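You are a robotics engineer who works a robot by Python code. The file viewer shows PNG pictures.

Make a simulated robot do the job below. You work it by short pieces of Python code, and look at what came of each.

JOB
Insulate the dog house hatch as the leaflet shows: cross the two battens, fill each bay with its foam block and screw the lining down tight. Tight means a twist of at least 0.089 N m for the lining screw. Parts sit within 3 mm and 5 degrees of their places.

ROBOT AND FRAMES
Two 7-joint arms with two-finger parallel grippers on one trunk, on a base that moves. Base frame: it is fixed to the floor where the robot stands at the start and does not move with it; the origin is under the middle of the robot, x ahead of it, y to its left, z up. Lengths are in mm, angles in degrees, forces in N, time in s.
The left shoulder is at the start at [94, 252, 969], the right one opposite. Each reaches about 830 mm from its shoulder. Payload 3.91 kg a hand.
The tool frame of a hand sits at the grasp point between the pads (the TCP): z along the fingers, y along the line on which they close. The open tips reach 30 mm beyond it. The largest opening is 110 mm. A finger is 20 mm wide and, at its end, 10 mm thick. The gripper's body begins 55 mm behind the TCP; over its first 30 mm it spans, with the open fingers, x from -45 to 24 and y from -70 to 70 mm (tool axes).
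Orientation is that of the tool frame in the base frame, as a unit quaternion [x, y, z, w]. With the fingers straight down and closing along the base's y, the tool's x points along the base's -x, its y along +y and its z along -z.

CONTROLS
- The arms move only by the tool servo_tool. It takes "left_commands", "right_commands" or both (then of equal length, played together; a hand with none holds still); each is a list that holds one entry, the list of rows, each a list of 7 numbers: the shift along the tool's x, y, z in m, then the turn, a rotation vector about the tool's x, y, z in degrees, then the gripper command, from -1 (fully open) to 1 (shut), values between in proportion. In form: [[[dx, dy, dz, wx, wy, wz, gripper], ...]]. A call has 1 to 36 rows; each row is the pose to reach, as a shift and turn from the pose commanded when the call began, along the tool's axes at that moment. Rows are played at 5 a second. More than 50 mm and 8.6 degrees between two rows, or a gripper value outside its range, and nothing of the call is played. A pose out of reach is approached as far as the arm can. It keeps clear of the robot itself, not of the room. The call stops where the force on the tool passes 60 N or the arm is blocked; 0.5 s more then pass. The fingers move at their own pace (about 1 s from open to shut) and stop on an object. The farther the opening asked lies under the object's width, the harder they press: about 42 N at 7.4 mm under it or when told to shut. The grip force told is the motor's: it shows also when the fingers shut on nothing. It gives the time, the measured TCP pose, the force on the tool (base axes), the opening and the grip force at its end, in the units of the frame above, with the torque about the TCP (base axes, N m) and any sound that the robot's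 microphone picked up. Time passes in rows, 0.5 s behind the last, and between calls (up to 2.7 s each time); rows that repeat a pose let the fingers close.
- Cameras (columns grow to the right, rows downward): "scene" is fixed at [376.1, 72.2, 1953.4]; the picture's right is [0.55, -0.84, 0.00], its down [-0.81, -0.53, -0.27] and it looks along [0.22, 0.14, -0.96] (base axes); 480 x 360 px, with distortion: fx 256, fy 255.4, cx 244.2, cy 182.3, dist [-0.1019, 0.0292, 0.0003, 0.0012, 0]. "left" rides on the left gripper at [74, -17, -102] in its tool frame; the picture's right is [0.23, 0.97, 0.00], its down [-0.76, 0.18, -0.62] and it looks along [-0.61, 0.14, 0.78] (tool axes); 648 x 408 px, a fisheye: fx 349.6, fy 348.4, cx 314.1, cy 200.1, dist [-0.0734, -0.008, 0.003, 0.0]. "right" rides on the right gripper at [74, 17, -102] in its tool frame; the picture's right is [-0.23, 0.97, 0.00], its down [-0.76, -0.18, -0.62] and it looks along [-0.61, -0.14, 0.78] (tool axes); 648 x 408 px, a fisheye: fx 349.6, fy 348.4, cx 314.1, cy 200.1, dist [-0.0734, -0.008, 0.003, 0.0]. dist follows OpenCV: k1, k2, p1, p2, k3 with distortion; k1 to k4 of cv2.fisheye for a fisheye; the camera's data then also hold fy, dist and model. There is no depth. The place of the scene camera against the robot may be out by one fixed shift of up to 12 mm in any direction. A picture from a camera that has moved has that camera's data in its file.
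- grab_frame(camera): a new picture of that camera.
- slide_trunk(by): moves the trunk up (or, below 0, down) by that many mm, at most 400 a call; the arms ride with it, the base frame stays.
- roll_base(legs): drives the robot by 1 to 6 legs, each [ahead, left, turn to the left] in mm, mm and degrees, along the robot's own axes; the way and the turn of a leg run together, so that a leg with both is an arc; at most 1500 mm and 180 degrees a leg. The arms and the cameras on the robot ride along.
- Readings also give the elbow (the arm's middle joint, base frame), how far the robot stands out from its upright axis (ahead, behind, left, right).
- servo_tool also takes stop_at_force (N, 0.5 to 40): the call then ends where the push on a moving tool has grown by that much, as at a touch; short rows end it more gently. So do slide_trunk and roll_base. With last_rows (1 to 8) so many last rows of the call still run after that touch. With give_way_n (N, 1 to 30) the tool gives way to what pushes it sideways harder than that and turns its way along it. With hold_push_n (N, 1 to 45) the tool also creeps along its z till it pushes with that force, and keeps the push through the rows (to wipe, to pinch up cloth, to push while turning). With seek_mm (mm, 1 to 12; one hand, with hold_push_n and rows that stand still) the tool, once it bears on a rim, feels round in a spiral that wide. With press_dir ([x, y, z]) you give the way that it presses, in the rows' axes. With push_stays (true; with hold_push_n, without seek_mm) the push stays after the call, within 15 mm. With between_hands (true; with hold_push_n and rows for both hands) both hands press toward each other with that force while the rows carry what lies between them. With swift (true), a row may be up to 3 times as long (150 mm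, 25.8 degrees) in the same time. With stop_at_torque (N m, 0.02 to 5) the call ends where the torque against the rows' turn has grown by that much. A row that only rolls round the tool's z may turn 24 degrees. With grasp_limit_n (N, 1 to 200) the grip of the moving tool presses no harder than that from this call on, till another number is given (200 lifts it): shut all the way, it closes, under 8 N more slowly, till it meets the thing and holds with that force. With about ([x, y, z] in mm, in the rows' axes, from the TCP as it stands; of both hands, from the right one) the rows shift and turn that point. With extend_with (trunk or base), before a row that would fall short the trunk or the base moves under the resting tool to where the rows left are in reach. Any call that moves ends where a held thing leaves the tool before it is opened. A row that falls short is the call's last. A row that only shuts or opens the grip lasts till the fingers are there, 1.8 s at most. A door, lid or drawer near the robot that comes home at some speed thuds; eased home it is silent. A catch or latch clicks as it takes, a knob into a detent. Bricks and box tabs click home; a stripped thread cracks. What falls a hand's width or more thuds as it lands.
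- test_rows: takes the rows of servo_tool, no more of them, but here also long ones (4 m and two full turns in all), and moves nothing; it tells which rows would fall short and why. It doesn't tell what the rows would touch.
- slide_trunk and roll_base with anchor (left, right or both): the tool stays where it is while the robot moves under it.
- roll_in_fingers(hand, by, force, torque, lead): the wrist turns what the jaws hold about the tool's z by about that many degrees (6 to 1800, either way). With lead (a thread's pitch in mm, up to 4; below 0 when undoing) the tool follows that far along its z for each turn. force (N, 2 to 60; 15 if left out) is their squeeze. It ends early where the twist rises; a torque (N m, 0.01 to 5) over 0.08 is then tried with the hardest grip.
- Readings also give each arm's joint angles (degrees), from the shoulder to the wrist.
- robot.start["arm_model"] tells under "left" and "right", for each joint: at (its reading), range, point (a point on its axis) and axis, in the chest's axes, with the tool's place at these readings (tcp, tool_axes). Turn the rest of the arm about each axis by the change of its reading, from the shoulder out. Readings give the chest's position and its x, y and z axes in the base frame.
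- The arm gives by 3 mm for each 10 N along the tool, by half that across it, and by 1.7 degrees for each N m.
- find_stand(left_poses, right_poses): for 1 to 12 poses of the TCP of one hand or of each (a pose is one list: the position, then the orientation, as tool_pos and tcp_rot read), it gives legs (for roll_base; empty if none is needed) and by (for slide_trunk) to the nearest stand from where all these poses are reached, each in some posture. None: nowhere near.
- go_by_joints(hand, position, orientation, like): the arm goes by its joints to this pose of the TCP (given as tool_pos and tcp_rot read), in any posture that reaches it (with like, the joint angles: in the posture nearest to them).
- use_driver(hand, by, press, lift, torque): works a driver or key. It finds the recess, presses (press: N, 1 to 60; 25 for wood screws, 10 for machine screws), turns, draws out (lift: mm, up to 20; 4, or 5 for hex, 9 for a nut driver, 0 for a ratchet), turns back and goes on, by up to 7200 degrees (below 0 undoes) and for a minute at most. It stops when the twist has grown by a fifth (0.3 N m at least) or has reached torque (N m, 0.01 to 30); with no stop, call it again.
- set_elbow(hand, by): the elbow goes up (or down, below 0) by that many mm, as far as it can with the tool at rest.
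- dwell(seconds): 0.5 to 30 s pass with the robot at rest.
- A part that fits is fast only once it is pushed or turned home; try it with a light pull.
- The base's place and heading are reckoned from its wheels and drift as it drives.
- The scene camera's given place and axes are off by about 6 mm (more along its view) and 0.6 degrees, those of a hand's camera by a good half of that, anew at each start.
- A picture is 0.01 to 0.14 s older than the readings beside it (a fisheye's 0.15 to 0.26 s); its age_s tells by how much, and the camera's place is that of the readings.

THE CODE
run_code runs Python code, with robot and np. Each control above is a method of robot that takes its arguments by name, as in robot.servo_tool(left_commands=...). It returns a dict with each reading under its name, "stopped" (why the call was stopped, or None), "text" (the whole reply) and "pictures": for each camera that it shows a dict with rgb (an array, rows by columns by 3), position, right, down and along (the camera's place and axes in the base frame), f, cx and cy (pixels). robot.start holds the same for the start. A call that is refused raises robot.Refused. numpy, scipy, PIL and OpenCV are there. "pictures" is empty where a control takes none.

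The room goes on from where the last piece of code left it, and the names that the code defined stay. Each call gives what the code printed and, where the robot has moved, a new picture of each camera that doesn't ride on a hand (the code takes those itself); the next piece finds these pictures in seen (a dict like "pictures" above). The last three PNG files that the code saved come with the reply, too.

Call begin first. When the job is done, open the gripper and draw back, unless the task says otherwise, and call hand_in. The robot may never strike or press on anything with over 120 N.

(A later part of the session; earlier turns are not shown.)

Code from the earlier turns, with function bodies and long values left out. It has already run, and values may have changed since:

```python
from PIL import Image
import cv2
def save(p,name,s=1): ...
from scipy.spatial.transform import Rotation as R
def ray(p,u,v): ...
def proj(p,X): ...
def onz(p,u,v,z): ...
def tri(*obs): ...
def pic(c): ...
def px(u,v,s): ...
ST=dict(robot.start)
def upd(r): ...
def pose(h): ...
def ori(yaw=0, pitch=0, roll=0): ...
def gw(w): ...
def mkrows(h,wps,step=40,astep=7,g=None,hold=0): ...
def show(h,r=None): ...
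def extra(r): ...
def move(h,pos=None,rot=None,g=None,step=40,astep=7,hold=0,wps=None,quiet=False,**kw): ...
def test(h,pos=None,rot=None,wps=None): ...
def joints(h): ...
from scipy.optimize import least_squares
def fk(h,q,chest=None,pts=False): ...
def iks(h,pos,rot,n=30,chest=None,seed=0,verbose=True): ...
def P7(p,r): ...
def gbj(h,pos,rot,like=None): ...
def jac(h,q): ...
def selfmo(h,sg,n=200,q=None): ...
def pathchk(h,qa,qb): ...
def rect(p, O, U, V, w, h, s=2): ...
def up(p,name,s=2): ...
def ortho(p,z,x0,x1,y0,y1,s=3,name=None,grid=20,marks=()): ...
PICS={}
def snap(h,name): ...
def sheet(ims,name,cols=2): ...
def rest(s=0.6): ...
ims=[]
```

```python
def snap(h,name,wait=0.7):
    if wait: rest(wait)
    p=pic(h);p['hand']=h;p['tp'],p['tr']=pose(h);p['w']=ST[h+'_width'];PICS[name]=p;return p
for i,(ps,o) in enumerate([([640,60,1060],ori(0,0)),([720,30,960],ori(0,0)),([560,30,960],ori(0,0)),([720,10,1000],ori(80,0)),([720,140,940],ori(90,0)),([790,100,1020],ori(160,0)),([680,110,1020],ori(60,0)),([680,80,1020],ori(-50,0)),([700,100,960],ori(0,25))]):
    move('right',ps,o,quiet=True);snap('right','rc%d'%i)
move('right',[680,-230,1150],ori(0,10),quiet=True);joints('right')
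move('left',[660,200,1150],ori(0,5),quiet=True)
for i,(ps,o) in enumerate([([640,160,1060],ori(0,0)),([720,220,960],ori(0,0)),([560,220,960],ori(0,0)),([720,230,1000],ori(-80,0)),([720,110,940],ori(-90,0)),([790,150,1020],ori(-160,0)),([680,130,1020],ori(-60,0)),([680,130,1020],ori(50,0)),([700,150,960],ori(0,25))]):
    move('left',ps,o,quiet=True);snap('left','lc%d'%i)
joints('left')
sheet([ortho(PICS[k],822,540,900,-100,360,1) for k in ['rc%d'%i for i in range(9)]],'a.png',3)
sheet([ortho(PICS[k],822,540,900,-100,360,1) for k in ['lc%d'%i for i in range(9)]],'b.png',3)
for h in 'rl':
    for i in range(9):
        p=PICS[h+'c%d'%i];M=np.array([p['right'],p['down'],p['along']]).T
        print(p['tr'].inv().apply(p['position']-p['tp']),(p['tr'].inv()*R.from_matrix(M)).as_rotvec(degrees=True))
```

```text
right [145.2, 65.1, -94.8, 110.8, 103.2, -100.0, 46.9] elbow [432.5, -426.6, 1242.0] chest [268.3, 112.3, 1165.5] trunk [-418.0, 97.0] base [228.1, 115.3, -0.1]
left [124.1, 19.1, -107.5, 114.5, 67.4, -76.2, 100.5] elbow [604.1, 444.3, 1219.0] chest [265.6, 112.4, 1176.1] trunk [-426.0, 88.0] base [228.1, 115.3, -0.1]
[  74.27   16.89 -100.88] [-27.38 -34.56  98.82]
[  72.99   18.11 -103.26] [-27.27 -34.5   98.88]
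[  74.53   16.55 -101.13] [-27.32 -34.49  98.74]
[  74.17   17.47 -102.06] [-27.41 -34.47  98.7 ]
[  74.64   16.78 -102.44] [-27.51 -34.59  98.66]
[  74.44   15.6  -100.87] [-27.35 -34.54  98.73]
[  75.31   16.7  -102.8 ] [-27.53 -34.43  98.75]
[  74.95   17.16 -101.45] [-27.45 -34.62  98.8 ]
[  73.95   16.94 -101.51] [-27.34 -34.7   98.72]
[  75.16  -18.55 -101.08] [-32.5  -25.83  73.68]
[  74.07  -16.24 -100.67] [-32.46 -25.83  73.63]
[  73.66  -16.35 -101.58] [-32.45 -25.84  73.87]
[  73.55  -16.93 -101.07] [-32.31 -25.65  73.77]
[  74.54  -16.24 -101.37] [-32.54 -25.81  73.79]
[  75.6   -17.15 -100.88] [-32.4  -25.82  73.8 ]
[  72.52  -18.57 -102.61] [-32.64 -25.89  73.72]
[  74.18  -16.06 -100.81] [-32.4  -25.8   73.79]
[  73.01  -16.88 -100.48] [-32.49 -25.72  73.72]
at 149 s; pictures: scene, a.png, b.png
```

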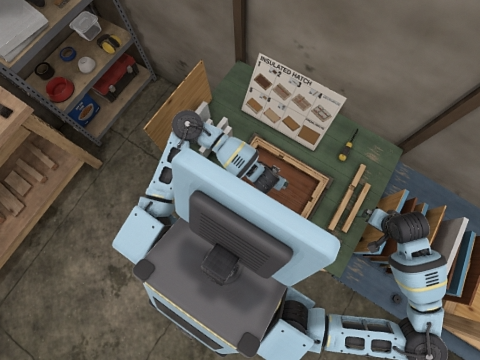

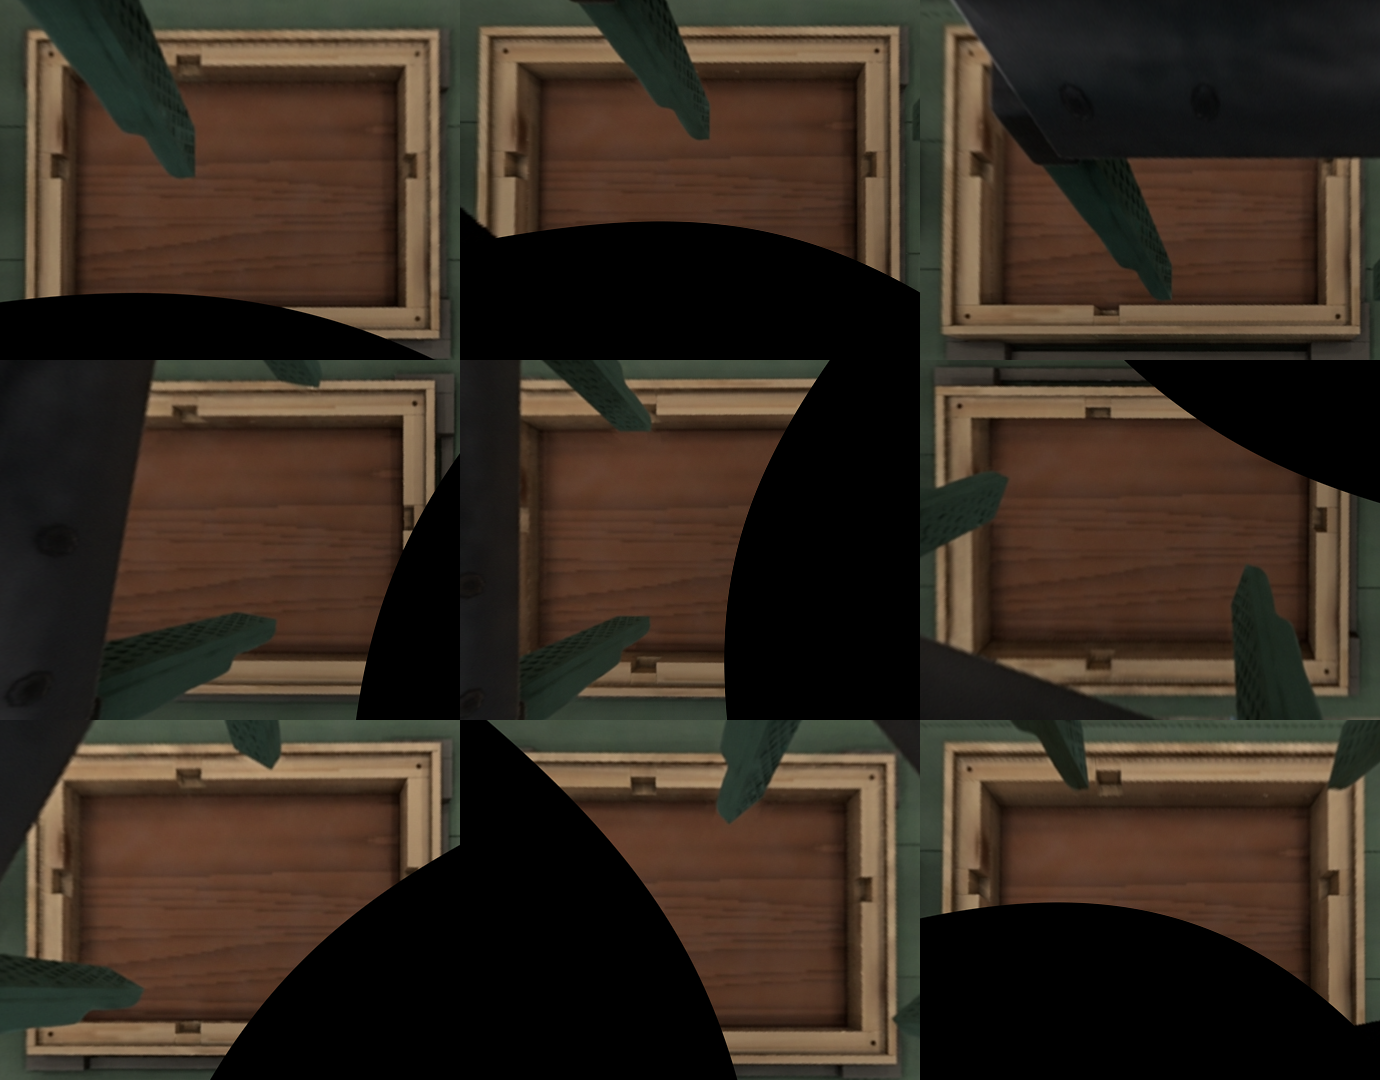

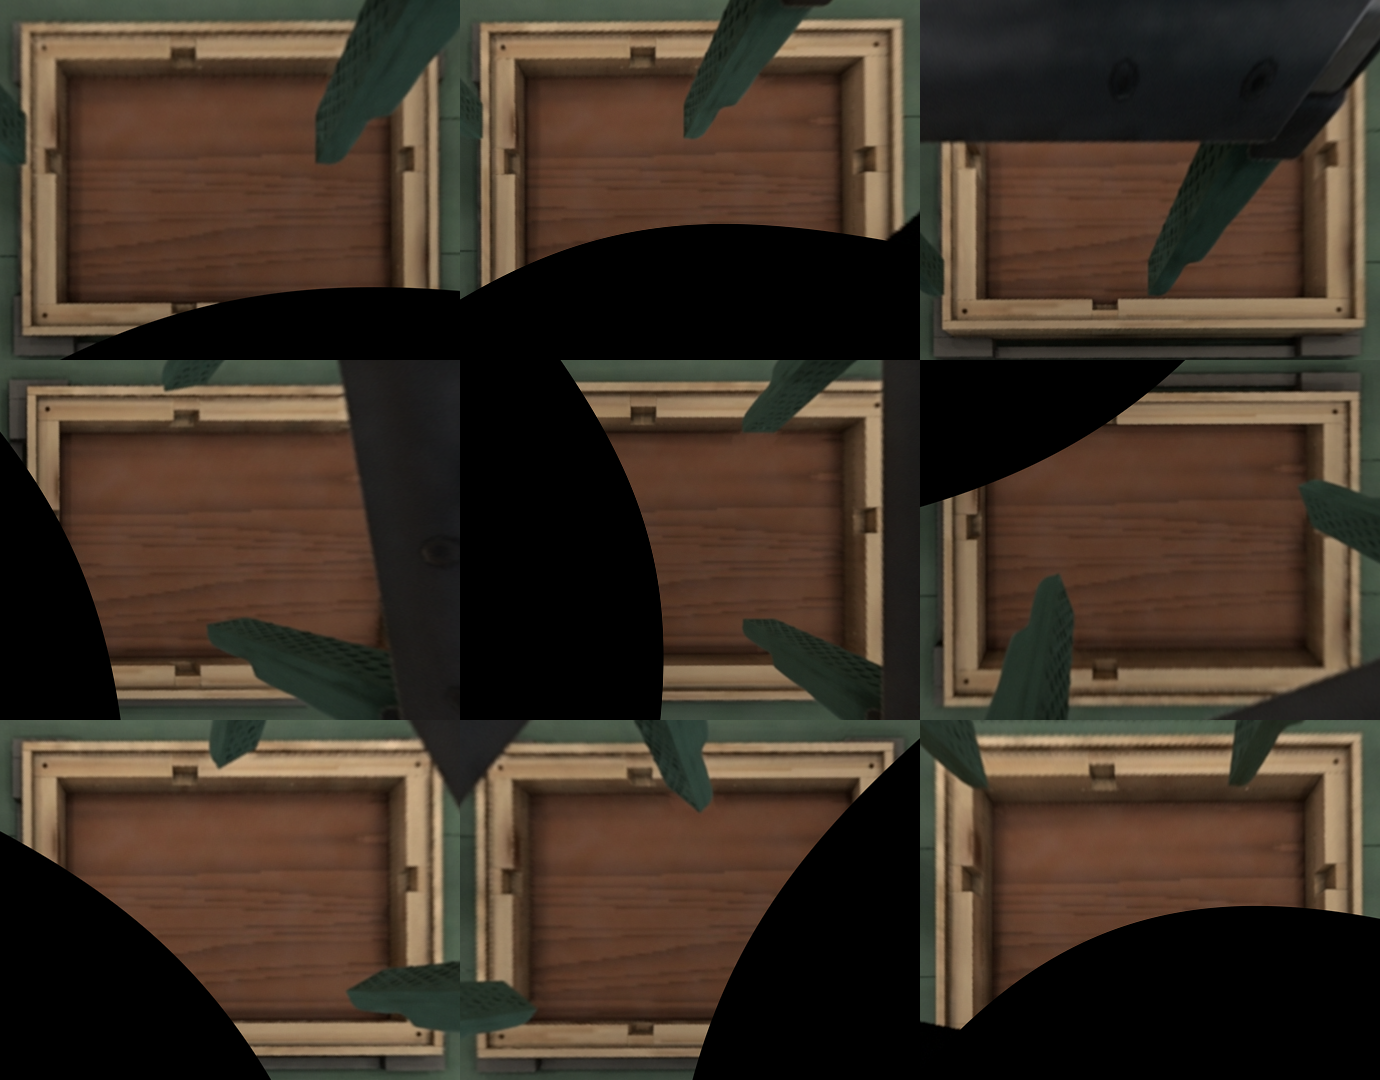

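```python
from scipy import ndimage as ndi
def blob(p,xy,z,rad=9,s=4,sig=1.3):
    im=ortho(p,z,xy[0]-rad-6,xy[0]+rad+6,xy[1]-rad-6,xy[1]+rad+6,s).astype(float)
    g=im.mean(2);d=ndi.gaussian_filter(g,sig*s*2.2)-ndi.gaussian_filter(g,sig*s)
    gs=ndi.gaussian_filter(g,sig*s)
    # determinant of hessian
    xx=ndi.gaussian_filter(g,1.6*s,order=(0,2));yy=ndi.gaussian_filter(g,1.6*s,order=(2,0));xy_=ndi.gaussian_filter(g,1.6*s,order=(1,1))
    H=(xx+yy)/2-np.sqrt(((xx-yy)/2)**2+xy_**2);H*= (1.6*s)**2
    m=6*s;Hc=H[m:-m,m:-m];i,j=np.unravel_index(Hc.argmax(),Hc.shape);i+=m;j+=m
    di=(H[i-1,j]-H[i+1,j])/(2*(H[i-1,j]-2*H[i,j]+H[i+1,j]));dj=(H[i,j-1]-H[i,j+1])/(2*(H[i,j-1]-2*H[i,j]+H[i,j+1]))
    X=np.array([xy[0]+rad+6-(i+di+.5)/s,xy[1]+rad+6-(j+dj+.5)/s,z])
    return X,H[i,j],im.mean((0,1))
HO=np.array([[586,314,822],[586,-56,822],[852,314,822],[852,-56,822.]])
obs=[]
for h in 'rl':
    for i in range(9):
        k=h+'c%d'%i;p=PICS[k]
        for j in range(4):
            X,sc,col=blob(p,HO[j],822)
            uv=proj(p,X)
            ok=sc>4 and col[0]>95 and col[0]>col[1]+10 and 4<uv[0]<644 and 4<uv[1]<404
            if ok: obs.append((k,j,uv));print(k,j,X,round(sc,1))
CAL={'left':np.zeros(6),'right':np.zeros(6)}
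def corr(p,c=None):
    c=CAL[p['hand']] if c is None else c
    M=np.array([p['right'],p['down'],p['along']]).T
    U,_,Vt=np.linalg.svd(M);M=U@Vt
    q=dict(p);q['position']=p['position']+M@c[:3];M2=M@R.from_rotvec(np.radians(c[3:])).as_matrix()
    q['right'],q['down'],q['along']=M2.T;return q
def res(x):
    H=x[12:].reshape(4,3);o=[]
    for k,j,uv in obs:
        c=x[:6] if k[0]=='l' else x[6:12];o+=list((proj(corr(PICS[k],c),H[j])-uv)/.3)
    return np.r_[o,x[:3]/3,x[3:6]/.5,x[6:9]/3,x[9:12]/.5]
s=least_squares(res,np.r_[np.zeros(12),HO.ravel()],loss='soft_l1')
print(s.x[:6],s.x[6:12]);print(s.x[12:].reshape(4,3));print((s.fun[:2*len(obs)]*.3).round(1))
print(np.sqrt(np.diag(np.linalg.inv(s.jac.T@s.jac))))
```

```text
code28:10: RuntimeWarning: invalid value encountered in scalar divide
  di=(H[i-1,j]-H[i+1,j])/(2*(H[i-1,j]-2*H[i,j]+H[i+1,j]));dj=(H[i,j-1]-H[i,j+1])/(2*(H[i,j-1]-2*H[i,j]+H[i,j+1]))
rc0 1 [581.3  -57.53 822.  ] 19.5
rc0 2 [845.57 308.81 822.  ] 17.2
rc0 3 [845.81 -57.31 822.  ] 15.2
rc1 2 [848.82 314.36 822.  ] 18.4
rc1 3 [849.12 -56.91 822.  ] 22.9
rc2 0 [583.79 312.33 822.  ] 19.0
rc2 1 [583.65 -58.   822.  ] 21.5
rc2 2 [846.24 309.2  822.  ] 8.8
rc3 3 [856.27 -54.73 822.  ] 23.0
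rc5 1 [588.5  -46.72 822.  ] 17.2
rc5 2 [853.88 320.42 822.  ] 21.3
rc6 0 [585.8  309.43 822.  ] 22.3
rc6 3 [853.65 -58.72 822.  ] 23.1
rc7 1 [577.11 -53.31 822.  ] 23.8
rc7 3 [842.82 -51.77 822.  ] 19.2
rc8 2 [850.65 310.65 822.  ] 20.6
lc0 0 [584.69 315.05 822.  ] 19.1
lc0 2 [852.02 315.78 822.  ] 13.6
lc1 2 [852.52 316.92 822.  ] 21.6
lc1 3 [855.55 -56.22 822.  ] 16.9
lc2 0 [588.82 315.21 822.  ] 23.9
lc2 1 [590.36 -58.9  822.  ] 19.9
lc3 2 [850.87 312.37 822.  ] 26.6
lc4 3 [854.72 -56.94 822.  ] 16.4
lc5 0 [578.42 313.69 822.  ] 16.3
lc5 3 [848.24 -55.08 822.  ] 20.6
lc6 1 [585.87 -58.78 822.  ] 24.8
lc6 2 [854.38 314.98 822.  ] 24.9
lc6 3 [855.35 -57.89 822.  ] 16.9
lc7 0 [583.37 318.31 822.  ] 15.7
lc7 2 [852.19 319.37 822.  ] 16.5
lc7 3 [853.9  -51.44 822.  ] 24.3
lc8 3 [858.23 -56.09 822.  ] 18.0
[-0.35 -1.25 -0.86 -0.15  0.09 -0.06] [ 4.57  1.49 -0.74 -0.52  0.35 -0.19]
[[584.12 311.37 829.53]
 [586.36 -50.65 829.71]
 [846.43 313.17 829.49]
 [849.27 -49.33 828.75]]
[-0.2 -0.2  0.1  0.1  0.4 -0.1 -1.1 -0.7 -0.2 -1.3 -0.2  0.1  0.1  0.3 -0.3  0.8 -0.  -0.7  0.8  0.1 -0.   0.1 -0.8  0.2 -0.2  0.3  0.4  0.1  0.4
  0.2  0.6 -0.8  0.   0.7  0.1  0.6 -0.7  0.7 -0.2 -0.1  0.  -0.6 -0.1 -0.2  0.3  0.1 -1.2  0.  -0.6  0.6 -0.   0.1  0.3 -1.3 -0.3 -1.4  0.8 -1.7
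  0.  -0.1  0.3 -0.1 -0.2  0.   0.4  0.5]
[0.81 1.23 1.35 0.12 0.12 0.08 0.8  1.26 1.34 0.13 0.11 0.08 0.53 0.46 1.74 0.38 0.42 1.68 0.52 0.61 1.69 0.52 0.54 1.67]
at 149 s; pictures: none, as the robot has not moved
```

```python
def C(k): return corr(PICS[k])
CAL['left'],CAL['right']=s.x[:6].copy(),s.x[6:12].copy()
ortho(C('lc1'),829.4,690,890,130,350,6,'a.png',10)
ortho(C('rc2'),829.4,550,770,-90,130,6,'b.png',10)
```

```text
at 149 s; pictures: a.png, b.png
```

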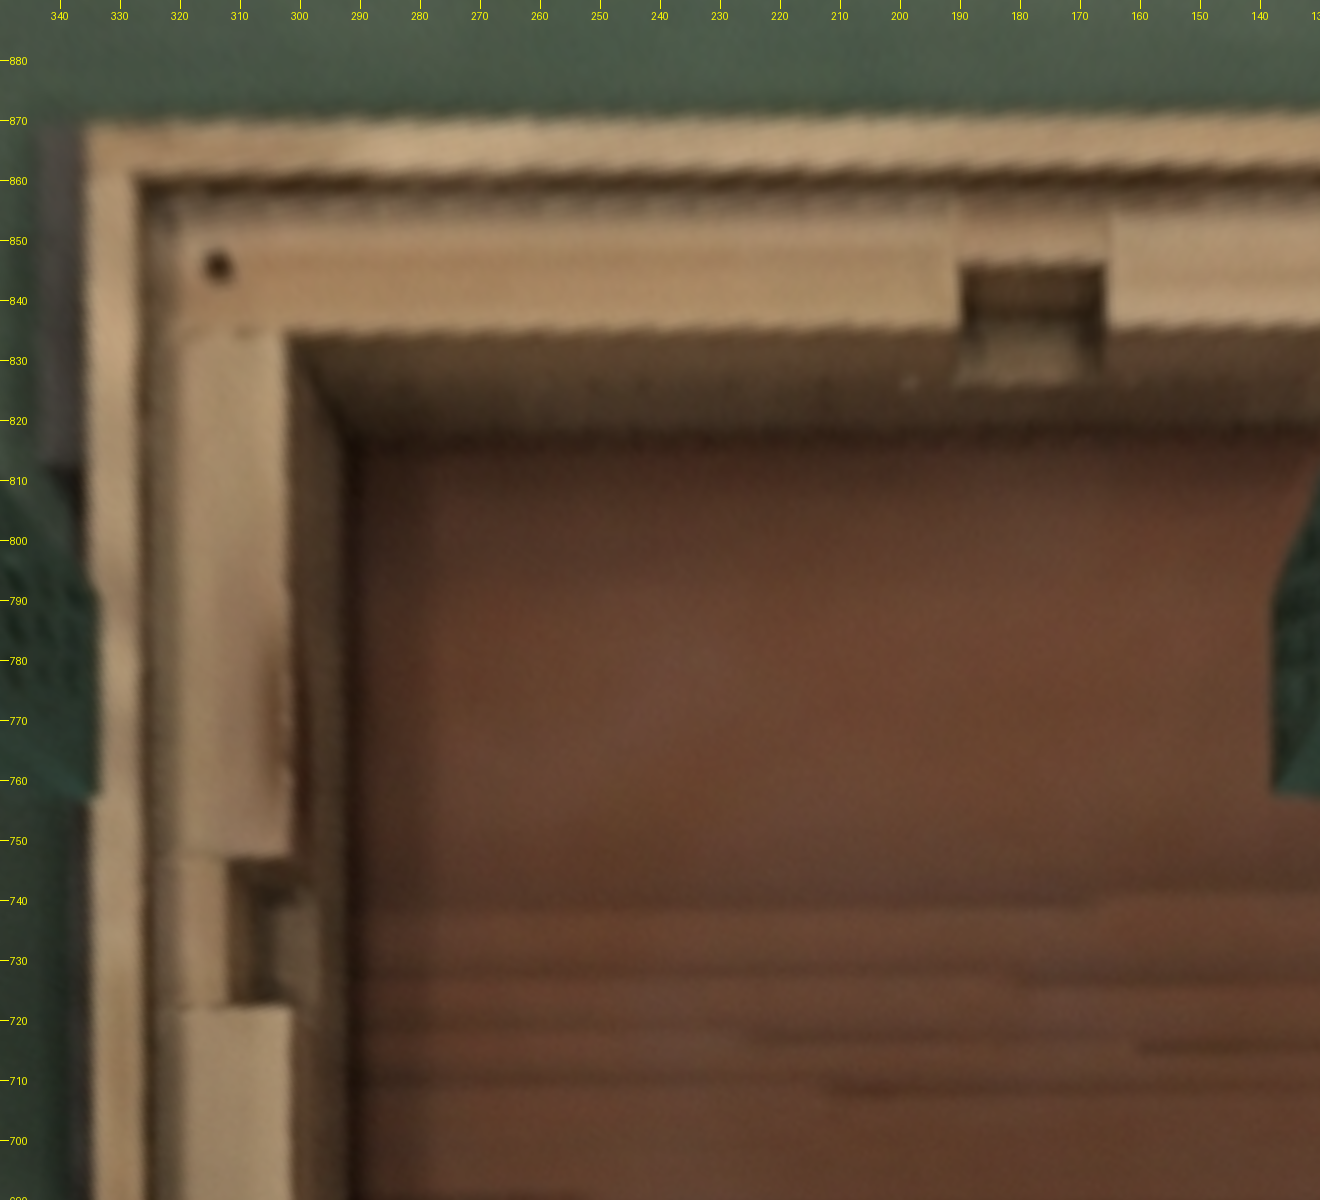

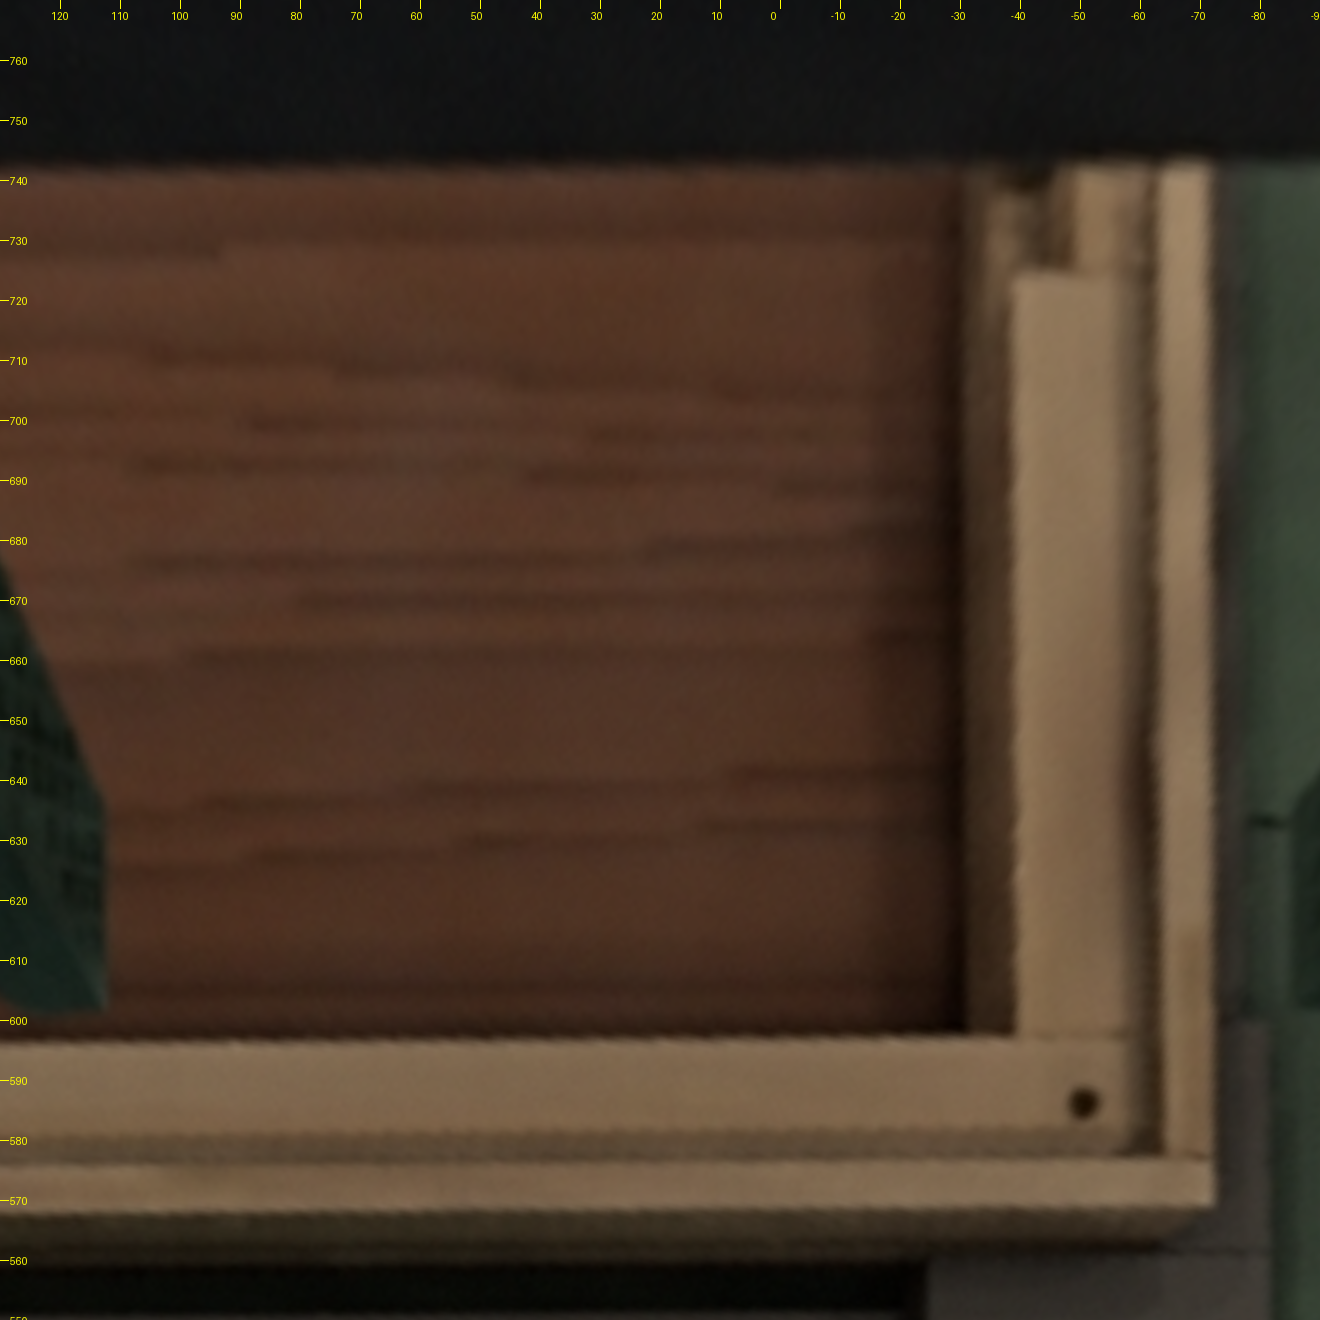

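```python
def samp(p,X):
    m=proj(p,X).astype(np.float32);sh=m.shape[:-1];m=m.reshape(1,-1,2) if m.ndim!=3 else m
    f=p.get('_f')
    if f is None: f=p['rgb'].astype(np.float32)
    o=cv2.remap(f,m[...,0],m[...,1],cv2.INTER_CUBIC)
    return o.reshape(sh+(3,))
def edge(p,X,T,N,rng=3,ln=3,chan=(1/3,1/3,1/3),mind=18,chk=None):
    # edge at X running along T; N points from the bright side to the dark side. returns the 3D point found
    a=np.arange(-rng-2,rng+2.01,.2);b=np.linspace(-ln,ln,9)
    P=X+a[:,None,None]*N+b[None,:,None]*T
    uv=proj(p,P)
    if uv[...,0].min()<2 or uv[...,0].max()>645 or uv[...,1].min()<2 or uv[...,1].max()>405: return None
    c=samp(p,P).mean(1);g=c@np.array(chan);d=-ndi.gaussian_filter1d(g,2.5,order=1)
    i=10+d[10:-10].argmax()
    if i<=10 or i>=len(a)-11: return None
    if g[i-9]-g[i+9]<mind: return None
    if chk and not chk(c[i-9],c[i+9]): return None
    di=(d[i-1]-d[i+1])/(2*(d[i-1]-2*d[i]+d[i+1]))
    return X+(a[i]+.2*di)*N
wood=lambda b,d:b[0]>95 and b[0]>b[1]+10 and d[0]>d[1]+4
# frame parameters: cx,cy,z,yaw,a,b,px,py,pw,pd,ha,hb
FP=np.array([716.5,131.1,829.4,0.4,119.3,170.3,19.3,46.5,24.4,11,131.3,181.1])
def fT(F): return np.array([F[0],F[1],F[2]]),R.from_euler('z',F[3],degrees=True)
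def fedges(F):
    a,b,pxx,pyy,pw,pd=F[4:10];E=[]
    for sg in(1,-1):
        for y in(-155,-125,-95,-65,-35,-5,20,75,100,125,155): E.append(([sg*a,y,0],[0,1,0],[-sg,0,0],4))
        for x in(-105,-80,-55,-30,-8,45,65,85,105): E.append(([x,sg*b,0],[1,0,0],[0,-sg,0],4))
        E.append(([sg*(a+pd),pyy,0],[0,1,0],[-sg,0,0],6));E.append(([pxx,sg*(b+pd),0],[1,0,0],[0,-sg,0],6))
        for s2 in(1,-1):
            E.append(([sg*(a+pd/2),pyy+s2*pw/2,0],[1,0,0],[0,-s2,0],2));E.append(([pxx+s2*pw/2,sg*(b+pd/2),0],[0,1,0],[-s2,0,0],2))
    o,r=fT(F);X=np.array([e[0] for e in E],float);T=np.array([e[1] for e in E],float);N=np.array([e[2] for e in E],float)
    return o+r.apply(X),r.apply(T),r.apply(N),[e[3] for e in E]
def fholes(F):
    o,r=fT(F);return o+r.apply([[-F[10],F[11],0],[-F[10],-F[11],0],[F[10],F[11],0],[F[10],-F[11],0]])
keys=[h+'c%d'%i for h in 'rl' for i in range(9)]
def camdir(p,X):
    M=np.array([p['right'],p['down'],p['along']]);d=(X-p['position'])@M.T;return d/np.linalg.norm(d,axis=-1,keepdims=True)
EO={}
X,T,N,Ln=fedges(FP)
for k in keys:
    p=C(k);o=[(i,edge(p,X[i],T[i],N[i],3,Ln[i],chk=wood)) for i in range(len(X))]
    o=[(i,e) for i,e in o if e is not None];EO[k]=(np.array([i for i,e in o]),camdir(p,np.array([e for i,e in o])))
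def eres(p,ids,dc,X,T):
    M=np.array([p['right'],p['down'],p['along']]);d=dc@M
    n=np.cross(X[ids]-p['position'],T[ids]);n/=np.linalg.norm(n,axis=1,keepdims=True)
    return (n*d).sum(1)*349
def res2(x):
    F=x[12:24];X,T,N,Ln=fedges(F);H=fholes(F);o=[]
    for n,k in enumerate(keys):
        c=(x[:6] if k[0]=='l' else x[6:12])+x[24+6*n:30+6*n];p=corr(PICS[k],c)
        o.append(eres(p,*EO[k],X,T)/.3)
        for kk,j,uv in obs:
            if kk==k: o.append((proj(p,H[j])-uv)/.25)
    v=x[24:].reshape(-1,6)
    return np.r_[np.concatenate(o),x[:3]/3,x[3:6]/.5,x[6:9]/3,x[9:12]/.5,(v[:,:3]/.5).ravel(),(v[:,3:]/.08).ravel()]
s2=least_squares(res2,np.r_[CAL['left'],CAL['right'],FP,np.zeros(6*len(keys))],loss='soft_l1')
print(s2.x[:6],s2.x[6:12]);print(s2.x[12:24]);print(s2.x[24:].reshape(-1,6));print(np.median(np.abs(s2.fun[:-120]))*.3)
print(np.sqrt(np.diag(np.linalg.inv(s2.jac.T@s2.jac)))[:24])
```

```text
[-0.66 -0.75 -1.06 -0.18  0.06  0.04] [ 3.95  0.8  -0.36 -0.59  0.4  -0.06]
[716.4  131.1  830.05   0.22 119.76 169.74  19.88  44.9   24.65  10.46 130.9  180.89]
[[-0.02 -0.   -0.31 -0.02  0.    0.  ]
 [-0.29 -0.44  0.94  0.05 -0.05 -0.03]
 [ 0.31  0.38  0.21 -0.07  0.02  0.04]
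 [ 0.1  -0.5   0.46  0.03 -0.01 -0.02]
 [-0.44 -0.62  0.34  0.07 -0.02 -0.03]
 [ 0.03  0.3  -1.38 -0.04  0.06 -0.01]
 [-0.24  0.27 -0.09 -0.07 -0.08  0.01]
 [ 0.21  0.29 -0.23 -0.03  0.02  0.04]
 [ 0.36  0.05 -0.26  0.1   0.07 -0.  ]
 [ 0.19 -0.1   0.74 -0.03  0.03  0.04]
 [-0.51  0.06 -0.47 -0.   -0.06  0.08]
 [ 0.24 -0.15  0.11  0.05  0.02 -0.01]
 [ 0.01  0.26 -0.94 -0.06  0.03 -0.04]
 [-1.03  0.16  0.58 -0.   -0.06 -0.04]
 [-0.11  0.37 -0.37 -0.01 -0.   -0.01]
 [ 0.31 -1.45  0.26  0.11  0.03 -0.04]
 [ 0.19 -0.31  0.06  0.05  0.02  0.01]
 [ 0.05  0.25 -0.15 -0.09 -0.02  0.03]]
0.08482056527170974
[0.46 0.78 0.86 0.05 0.09 0.09 0.46 0.8  0.87 0.05 0.09 0.09 0.24 0.23 1.27 0.11 0.3  0.43 0.09 0.14 0.1  0.07 0.34 0.46]
at 149 s; pictures: none, as the robot has not moved
```

```python
CAL['left'],CAL['right']=s2.x[:6].copy(),s2.x[6:12].copy();FP=s2.x[12:24].copy()
move('left',[660,380,1200],ori(0,15),quiet=True);joints('left')
for i,(ps,o) in enumerate([([720,-200,1030],ori(0,0)),([850,-200,1000],ori(0,0)),([560,-200,930],ori(0,0)),([780,-120,980],ori(-60,0))]):
    move('right',ps,o,quiet=True);snap('right','rb%d'%i);show('right');joints('right')
ortho(C('rb0'),820,560,1100,-330,-60,2.4,'a.png');up(PICS['rb1'],'b.png');up(PICS['rb2'],'c.png')
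```

```text
left [149.0, 57.1, -92.6, 115.4, 106.5, -98.0, 59.1] elbow [452.3, 624.8, 1286.0] chest [265.7, 112.5, 1175.6] trunk [-426.0, 88.0] base [228.1, 115.3, -0.1]
right t 152.8 pos [ 722.1 -199.6 1028.8] ypr [-0.1  0.  -0.1] F [-0.5, 0.5, 0.1] M [-0.01, -0.03, 0.01] w 109.9 gf 0.2 stop None
right [128.1, 56.5, -100.0, 103.3, 98.1, -90.3, 46.2] elbow [487.7, -399.0, 1216.5] chest [265.8, 112.4, 1175.7] trunk [-426.0, 88.0] base [228.1, 115.3, -0.1]
right t 154.8 pos [ 848.5 -200.3 1000.2] ypr [-0.1  0.  -0.1] F [-0.4, -0.6, 0.0] M [-0.01, 0.0, -0.02] w 109.9 gf 0.1 stop None
right [121.8, 37.5, -100.7, 66.7, 98.1, -87.3, 28.5] elbow [564.9, -318.5, 1199.3] chest [266.2, 111.1, 1175.6] trunk [-426.0, 88.0] base [228.1, 115.3, -0.1]
right t 157.5 pos [ 559.1 -200.6  931. ] ypr [0.3 0.  0.2] F [-0.1, 0.4, 0.2] M [-0.04, -0.04, 0.01] w 109.9 gf 0.2 stop None
right [118.1, 76.3, -104.9, 138.3, 82.8, -82.0, 61.9] elbow [394.9, -459.0, 1166.8] chest [265.9, 112.8, 1175.1] trunk [-426.0, 88.0] base [228.1, 115.3, -0.1]
right t 160.4 pos [ 780.  -119.9  979.9] ypr [-60.   -0.1   0.1] F [0.1, 0.0, 0.2] M [-0.02, 0.0, 0.03] w 109.9 gf 0.1 stop None
right [123.3, 39.9, -102.5, 89.9, 97.2, -83.3, 108.8] elbow [559.8, -333.3, 1202.2] chest [267.8, 112.5, 1172.7] trunk [-426.0, 88.0] base [228.1, 115.3, -0.1]
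at 160 s; pictures: scene, a.png, b.png, c.png
```

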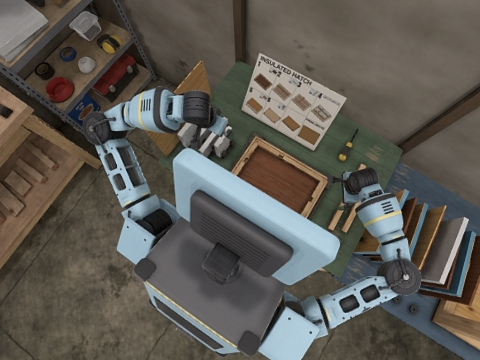

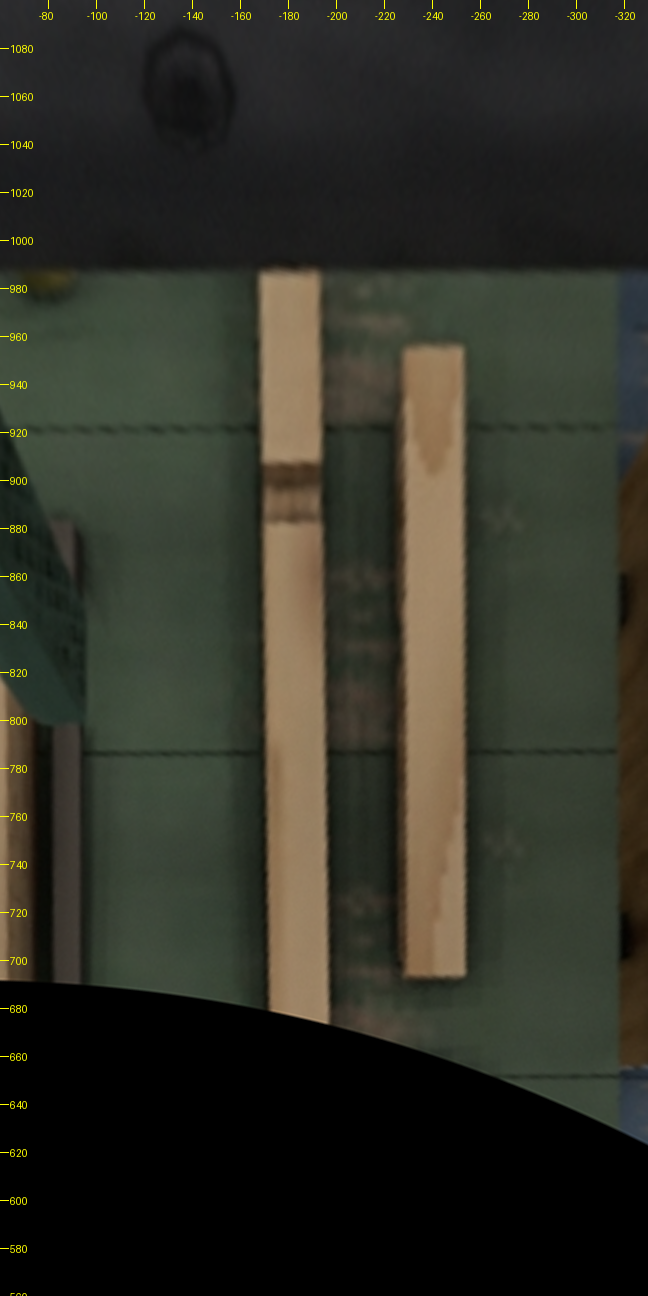

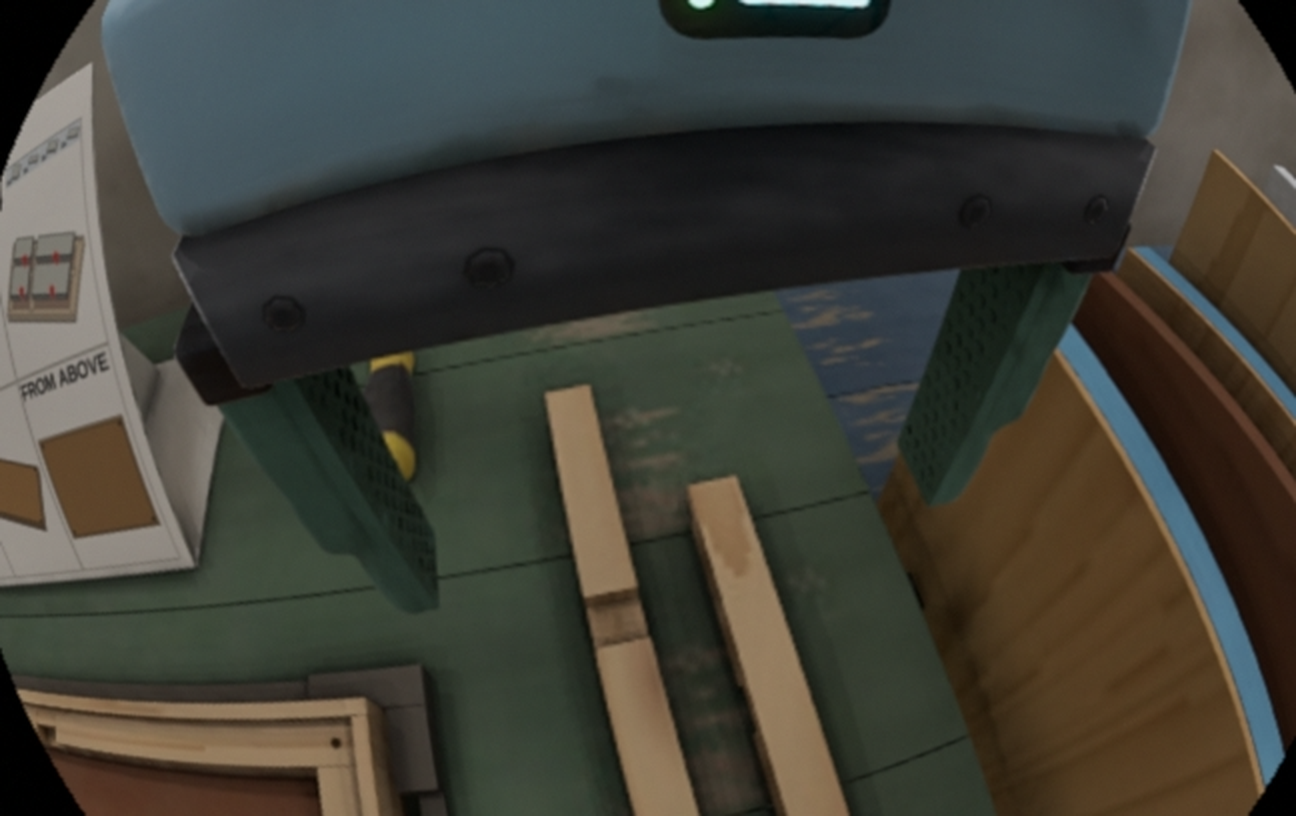

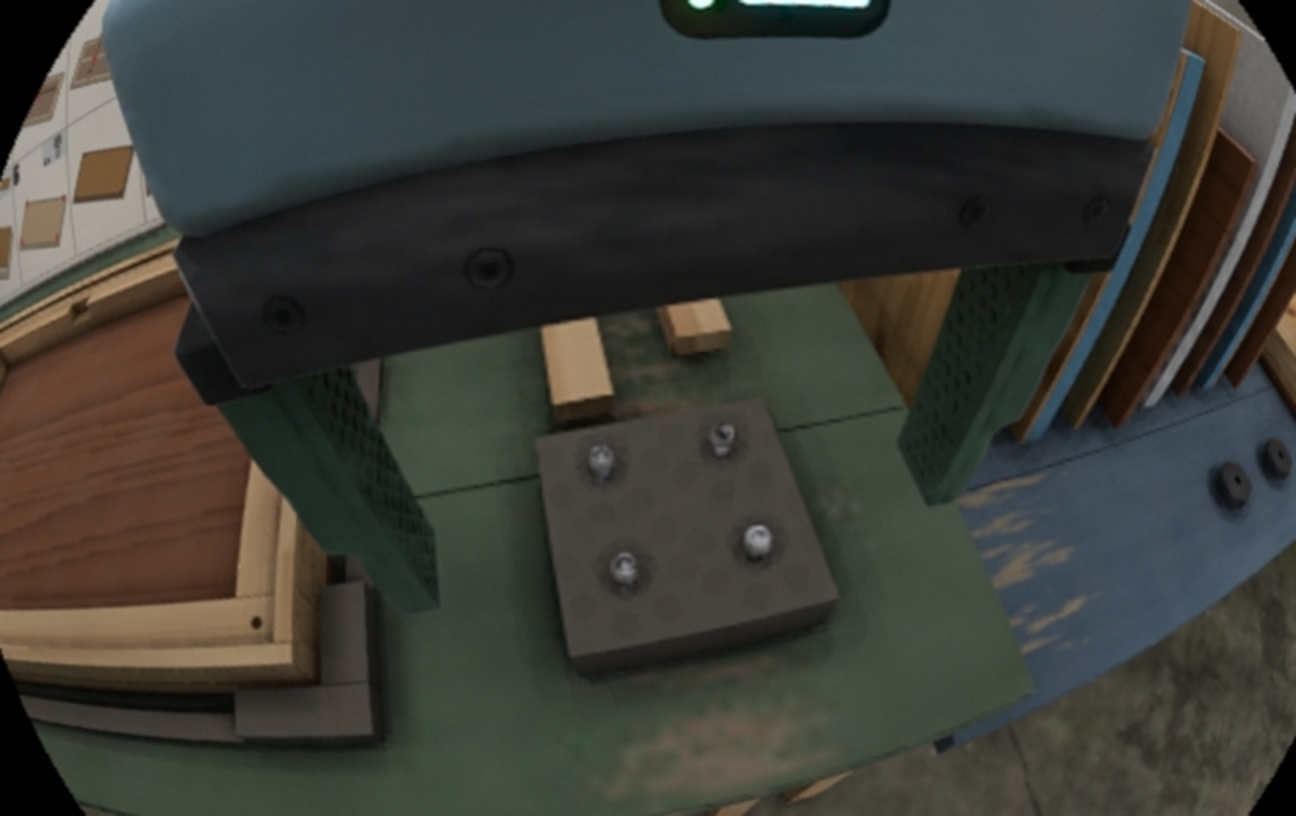

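```python
def U(k,u,v,s=2): return (C(k),647-((u+.5)/s-.5),407-((v+.5)/s-.5))
up(PICS['rb0'],'a.png');up(PICS['rb3'],'b.png')
ortho(C('rb3'),820,620,1050,-330,-100,3,'c.png')
```

```text
at 160 s; pictures: a.png, b.png, c.png
```

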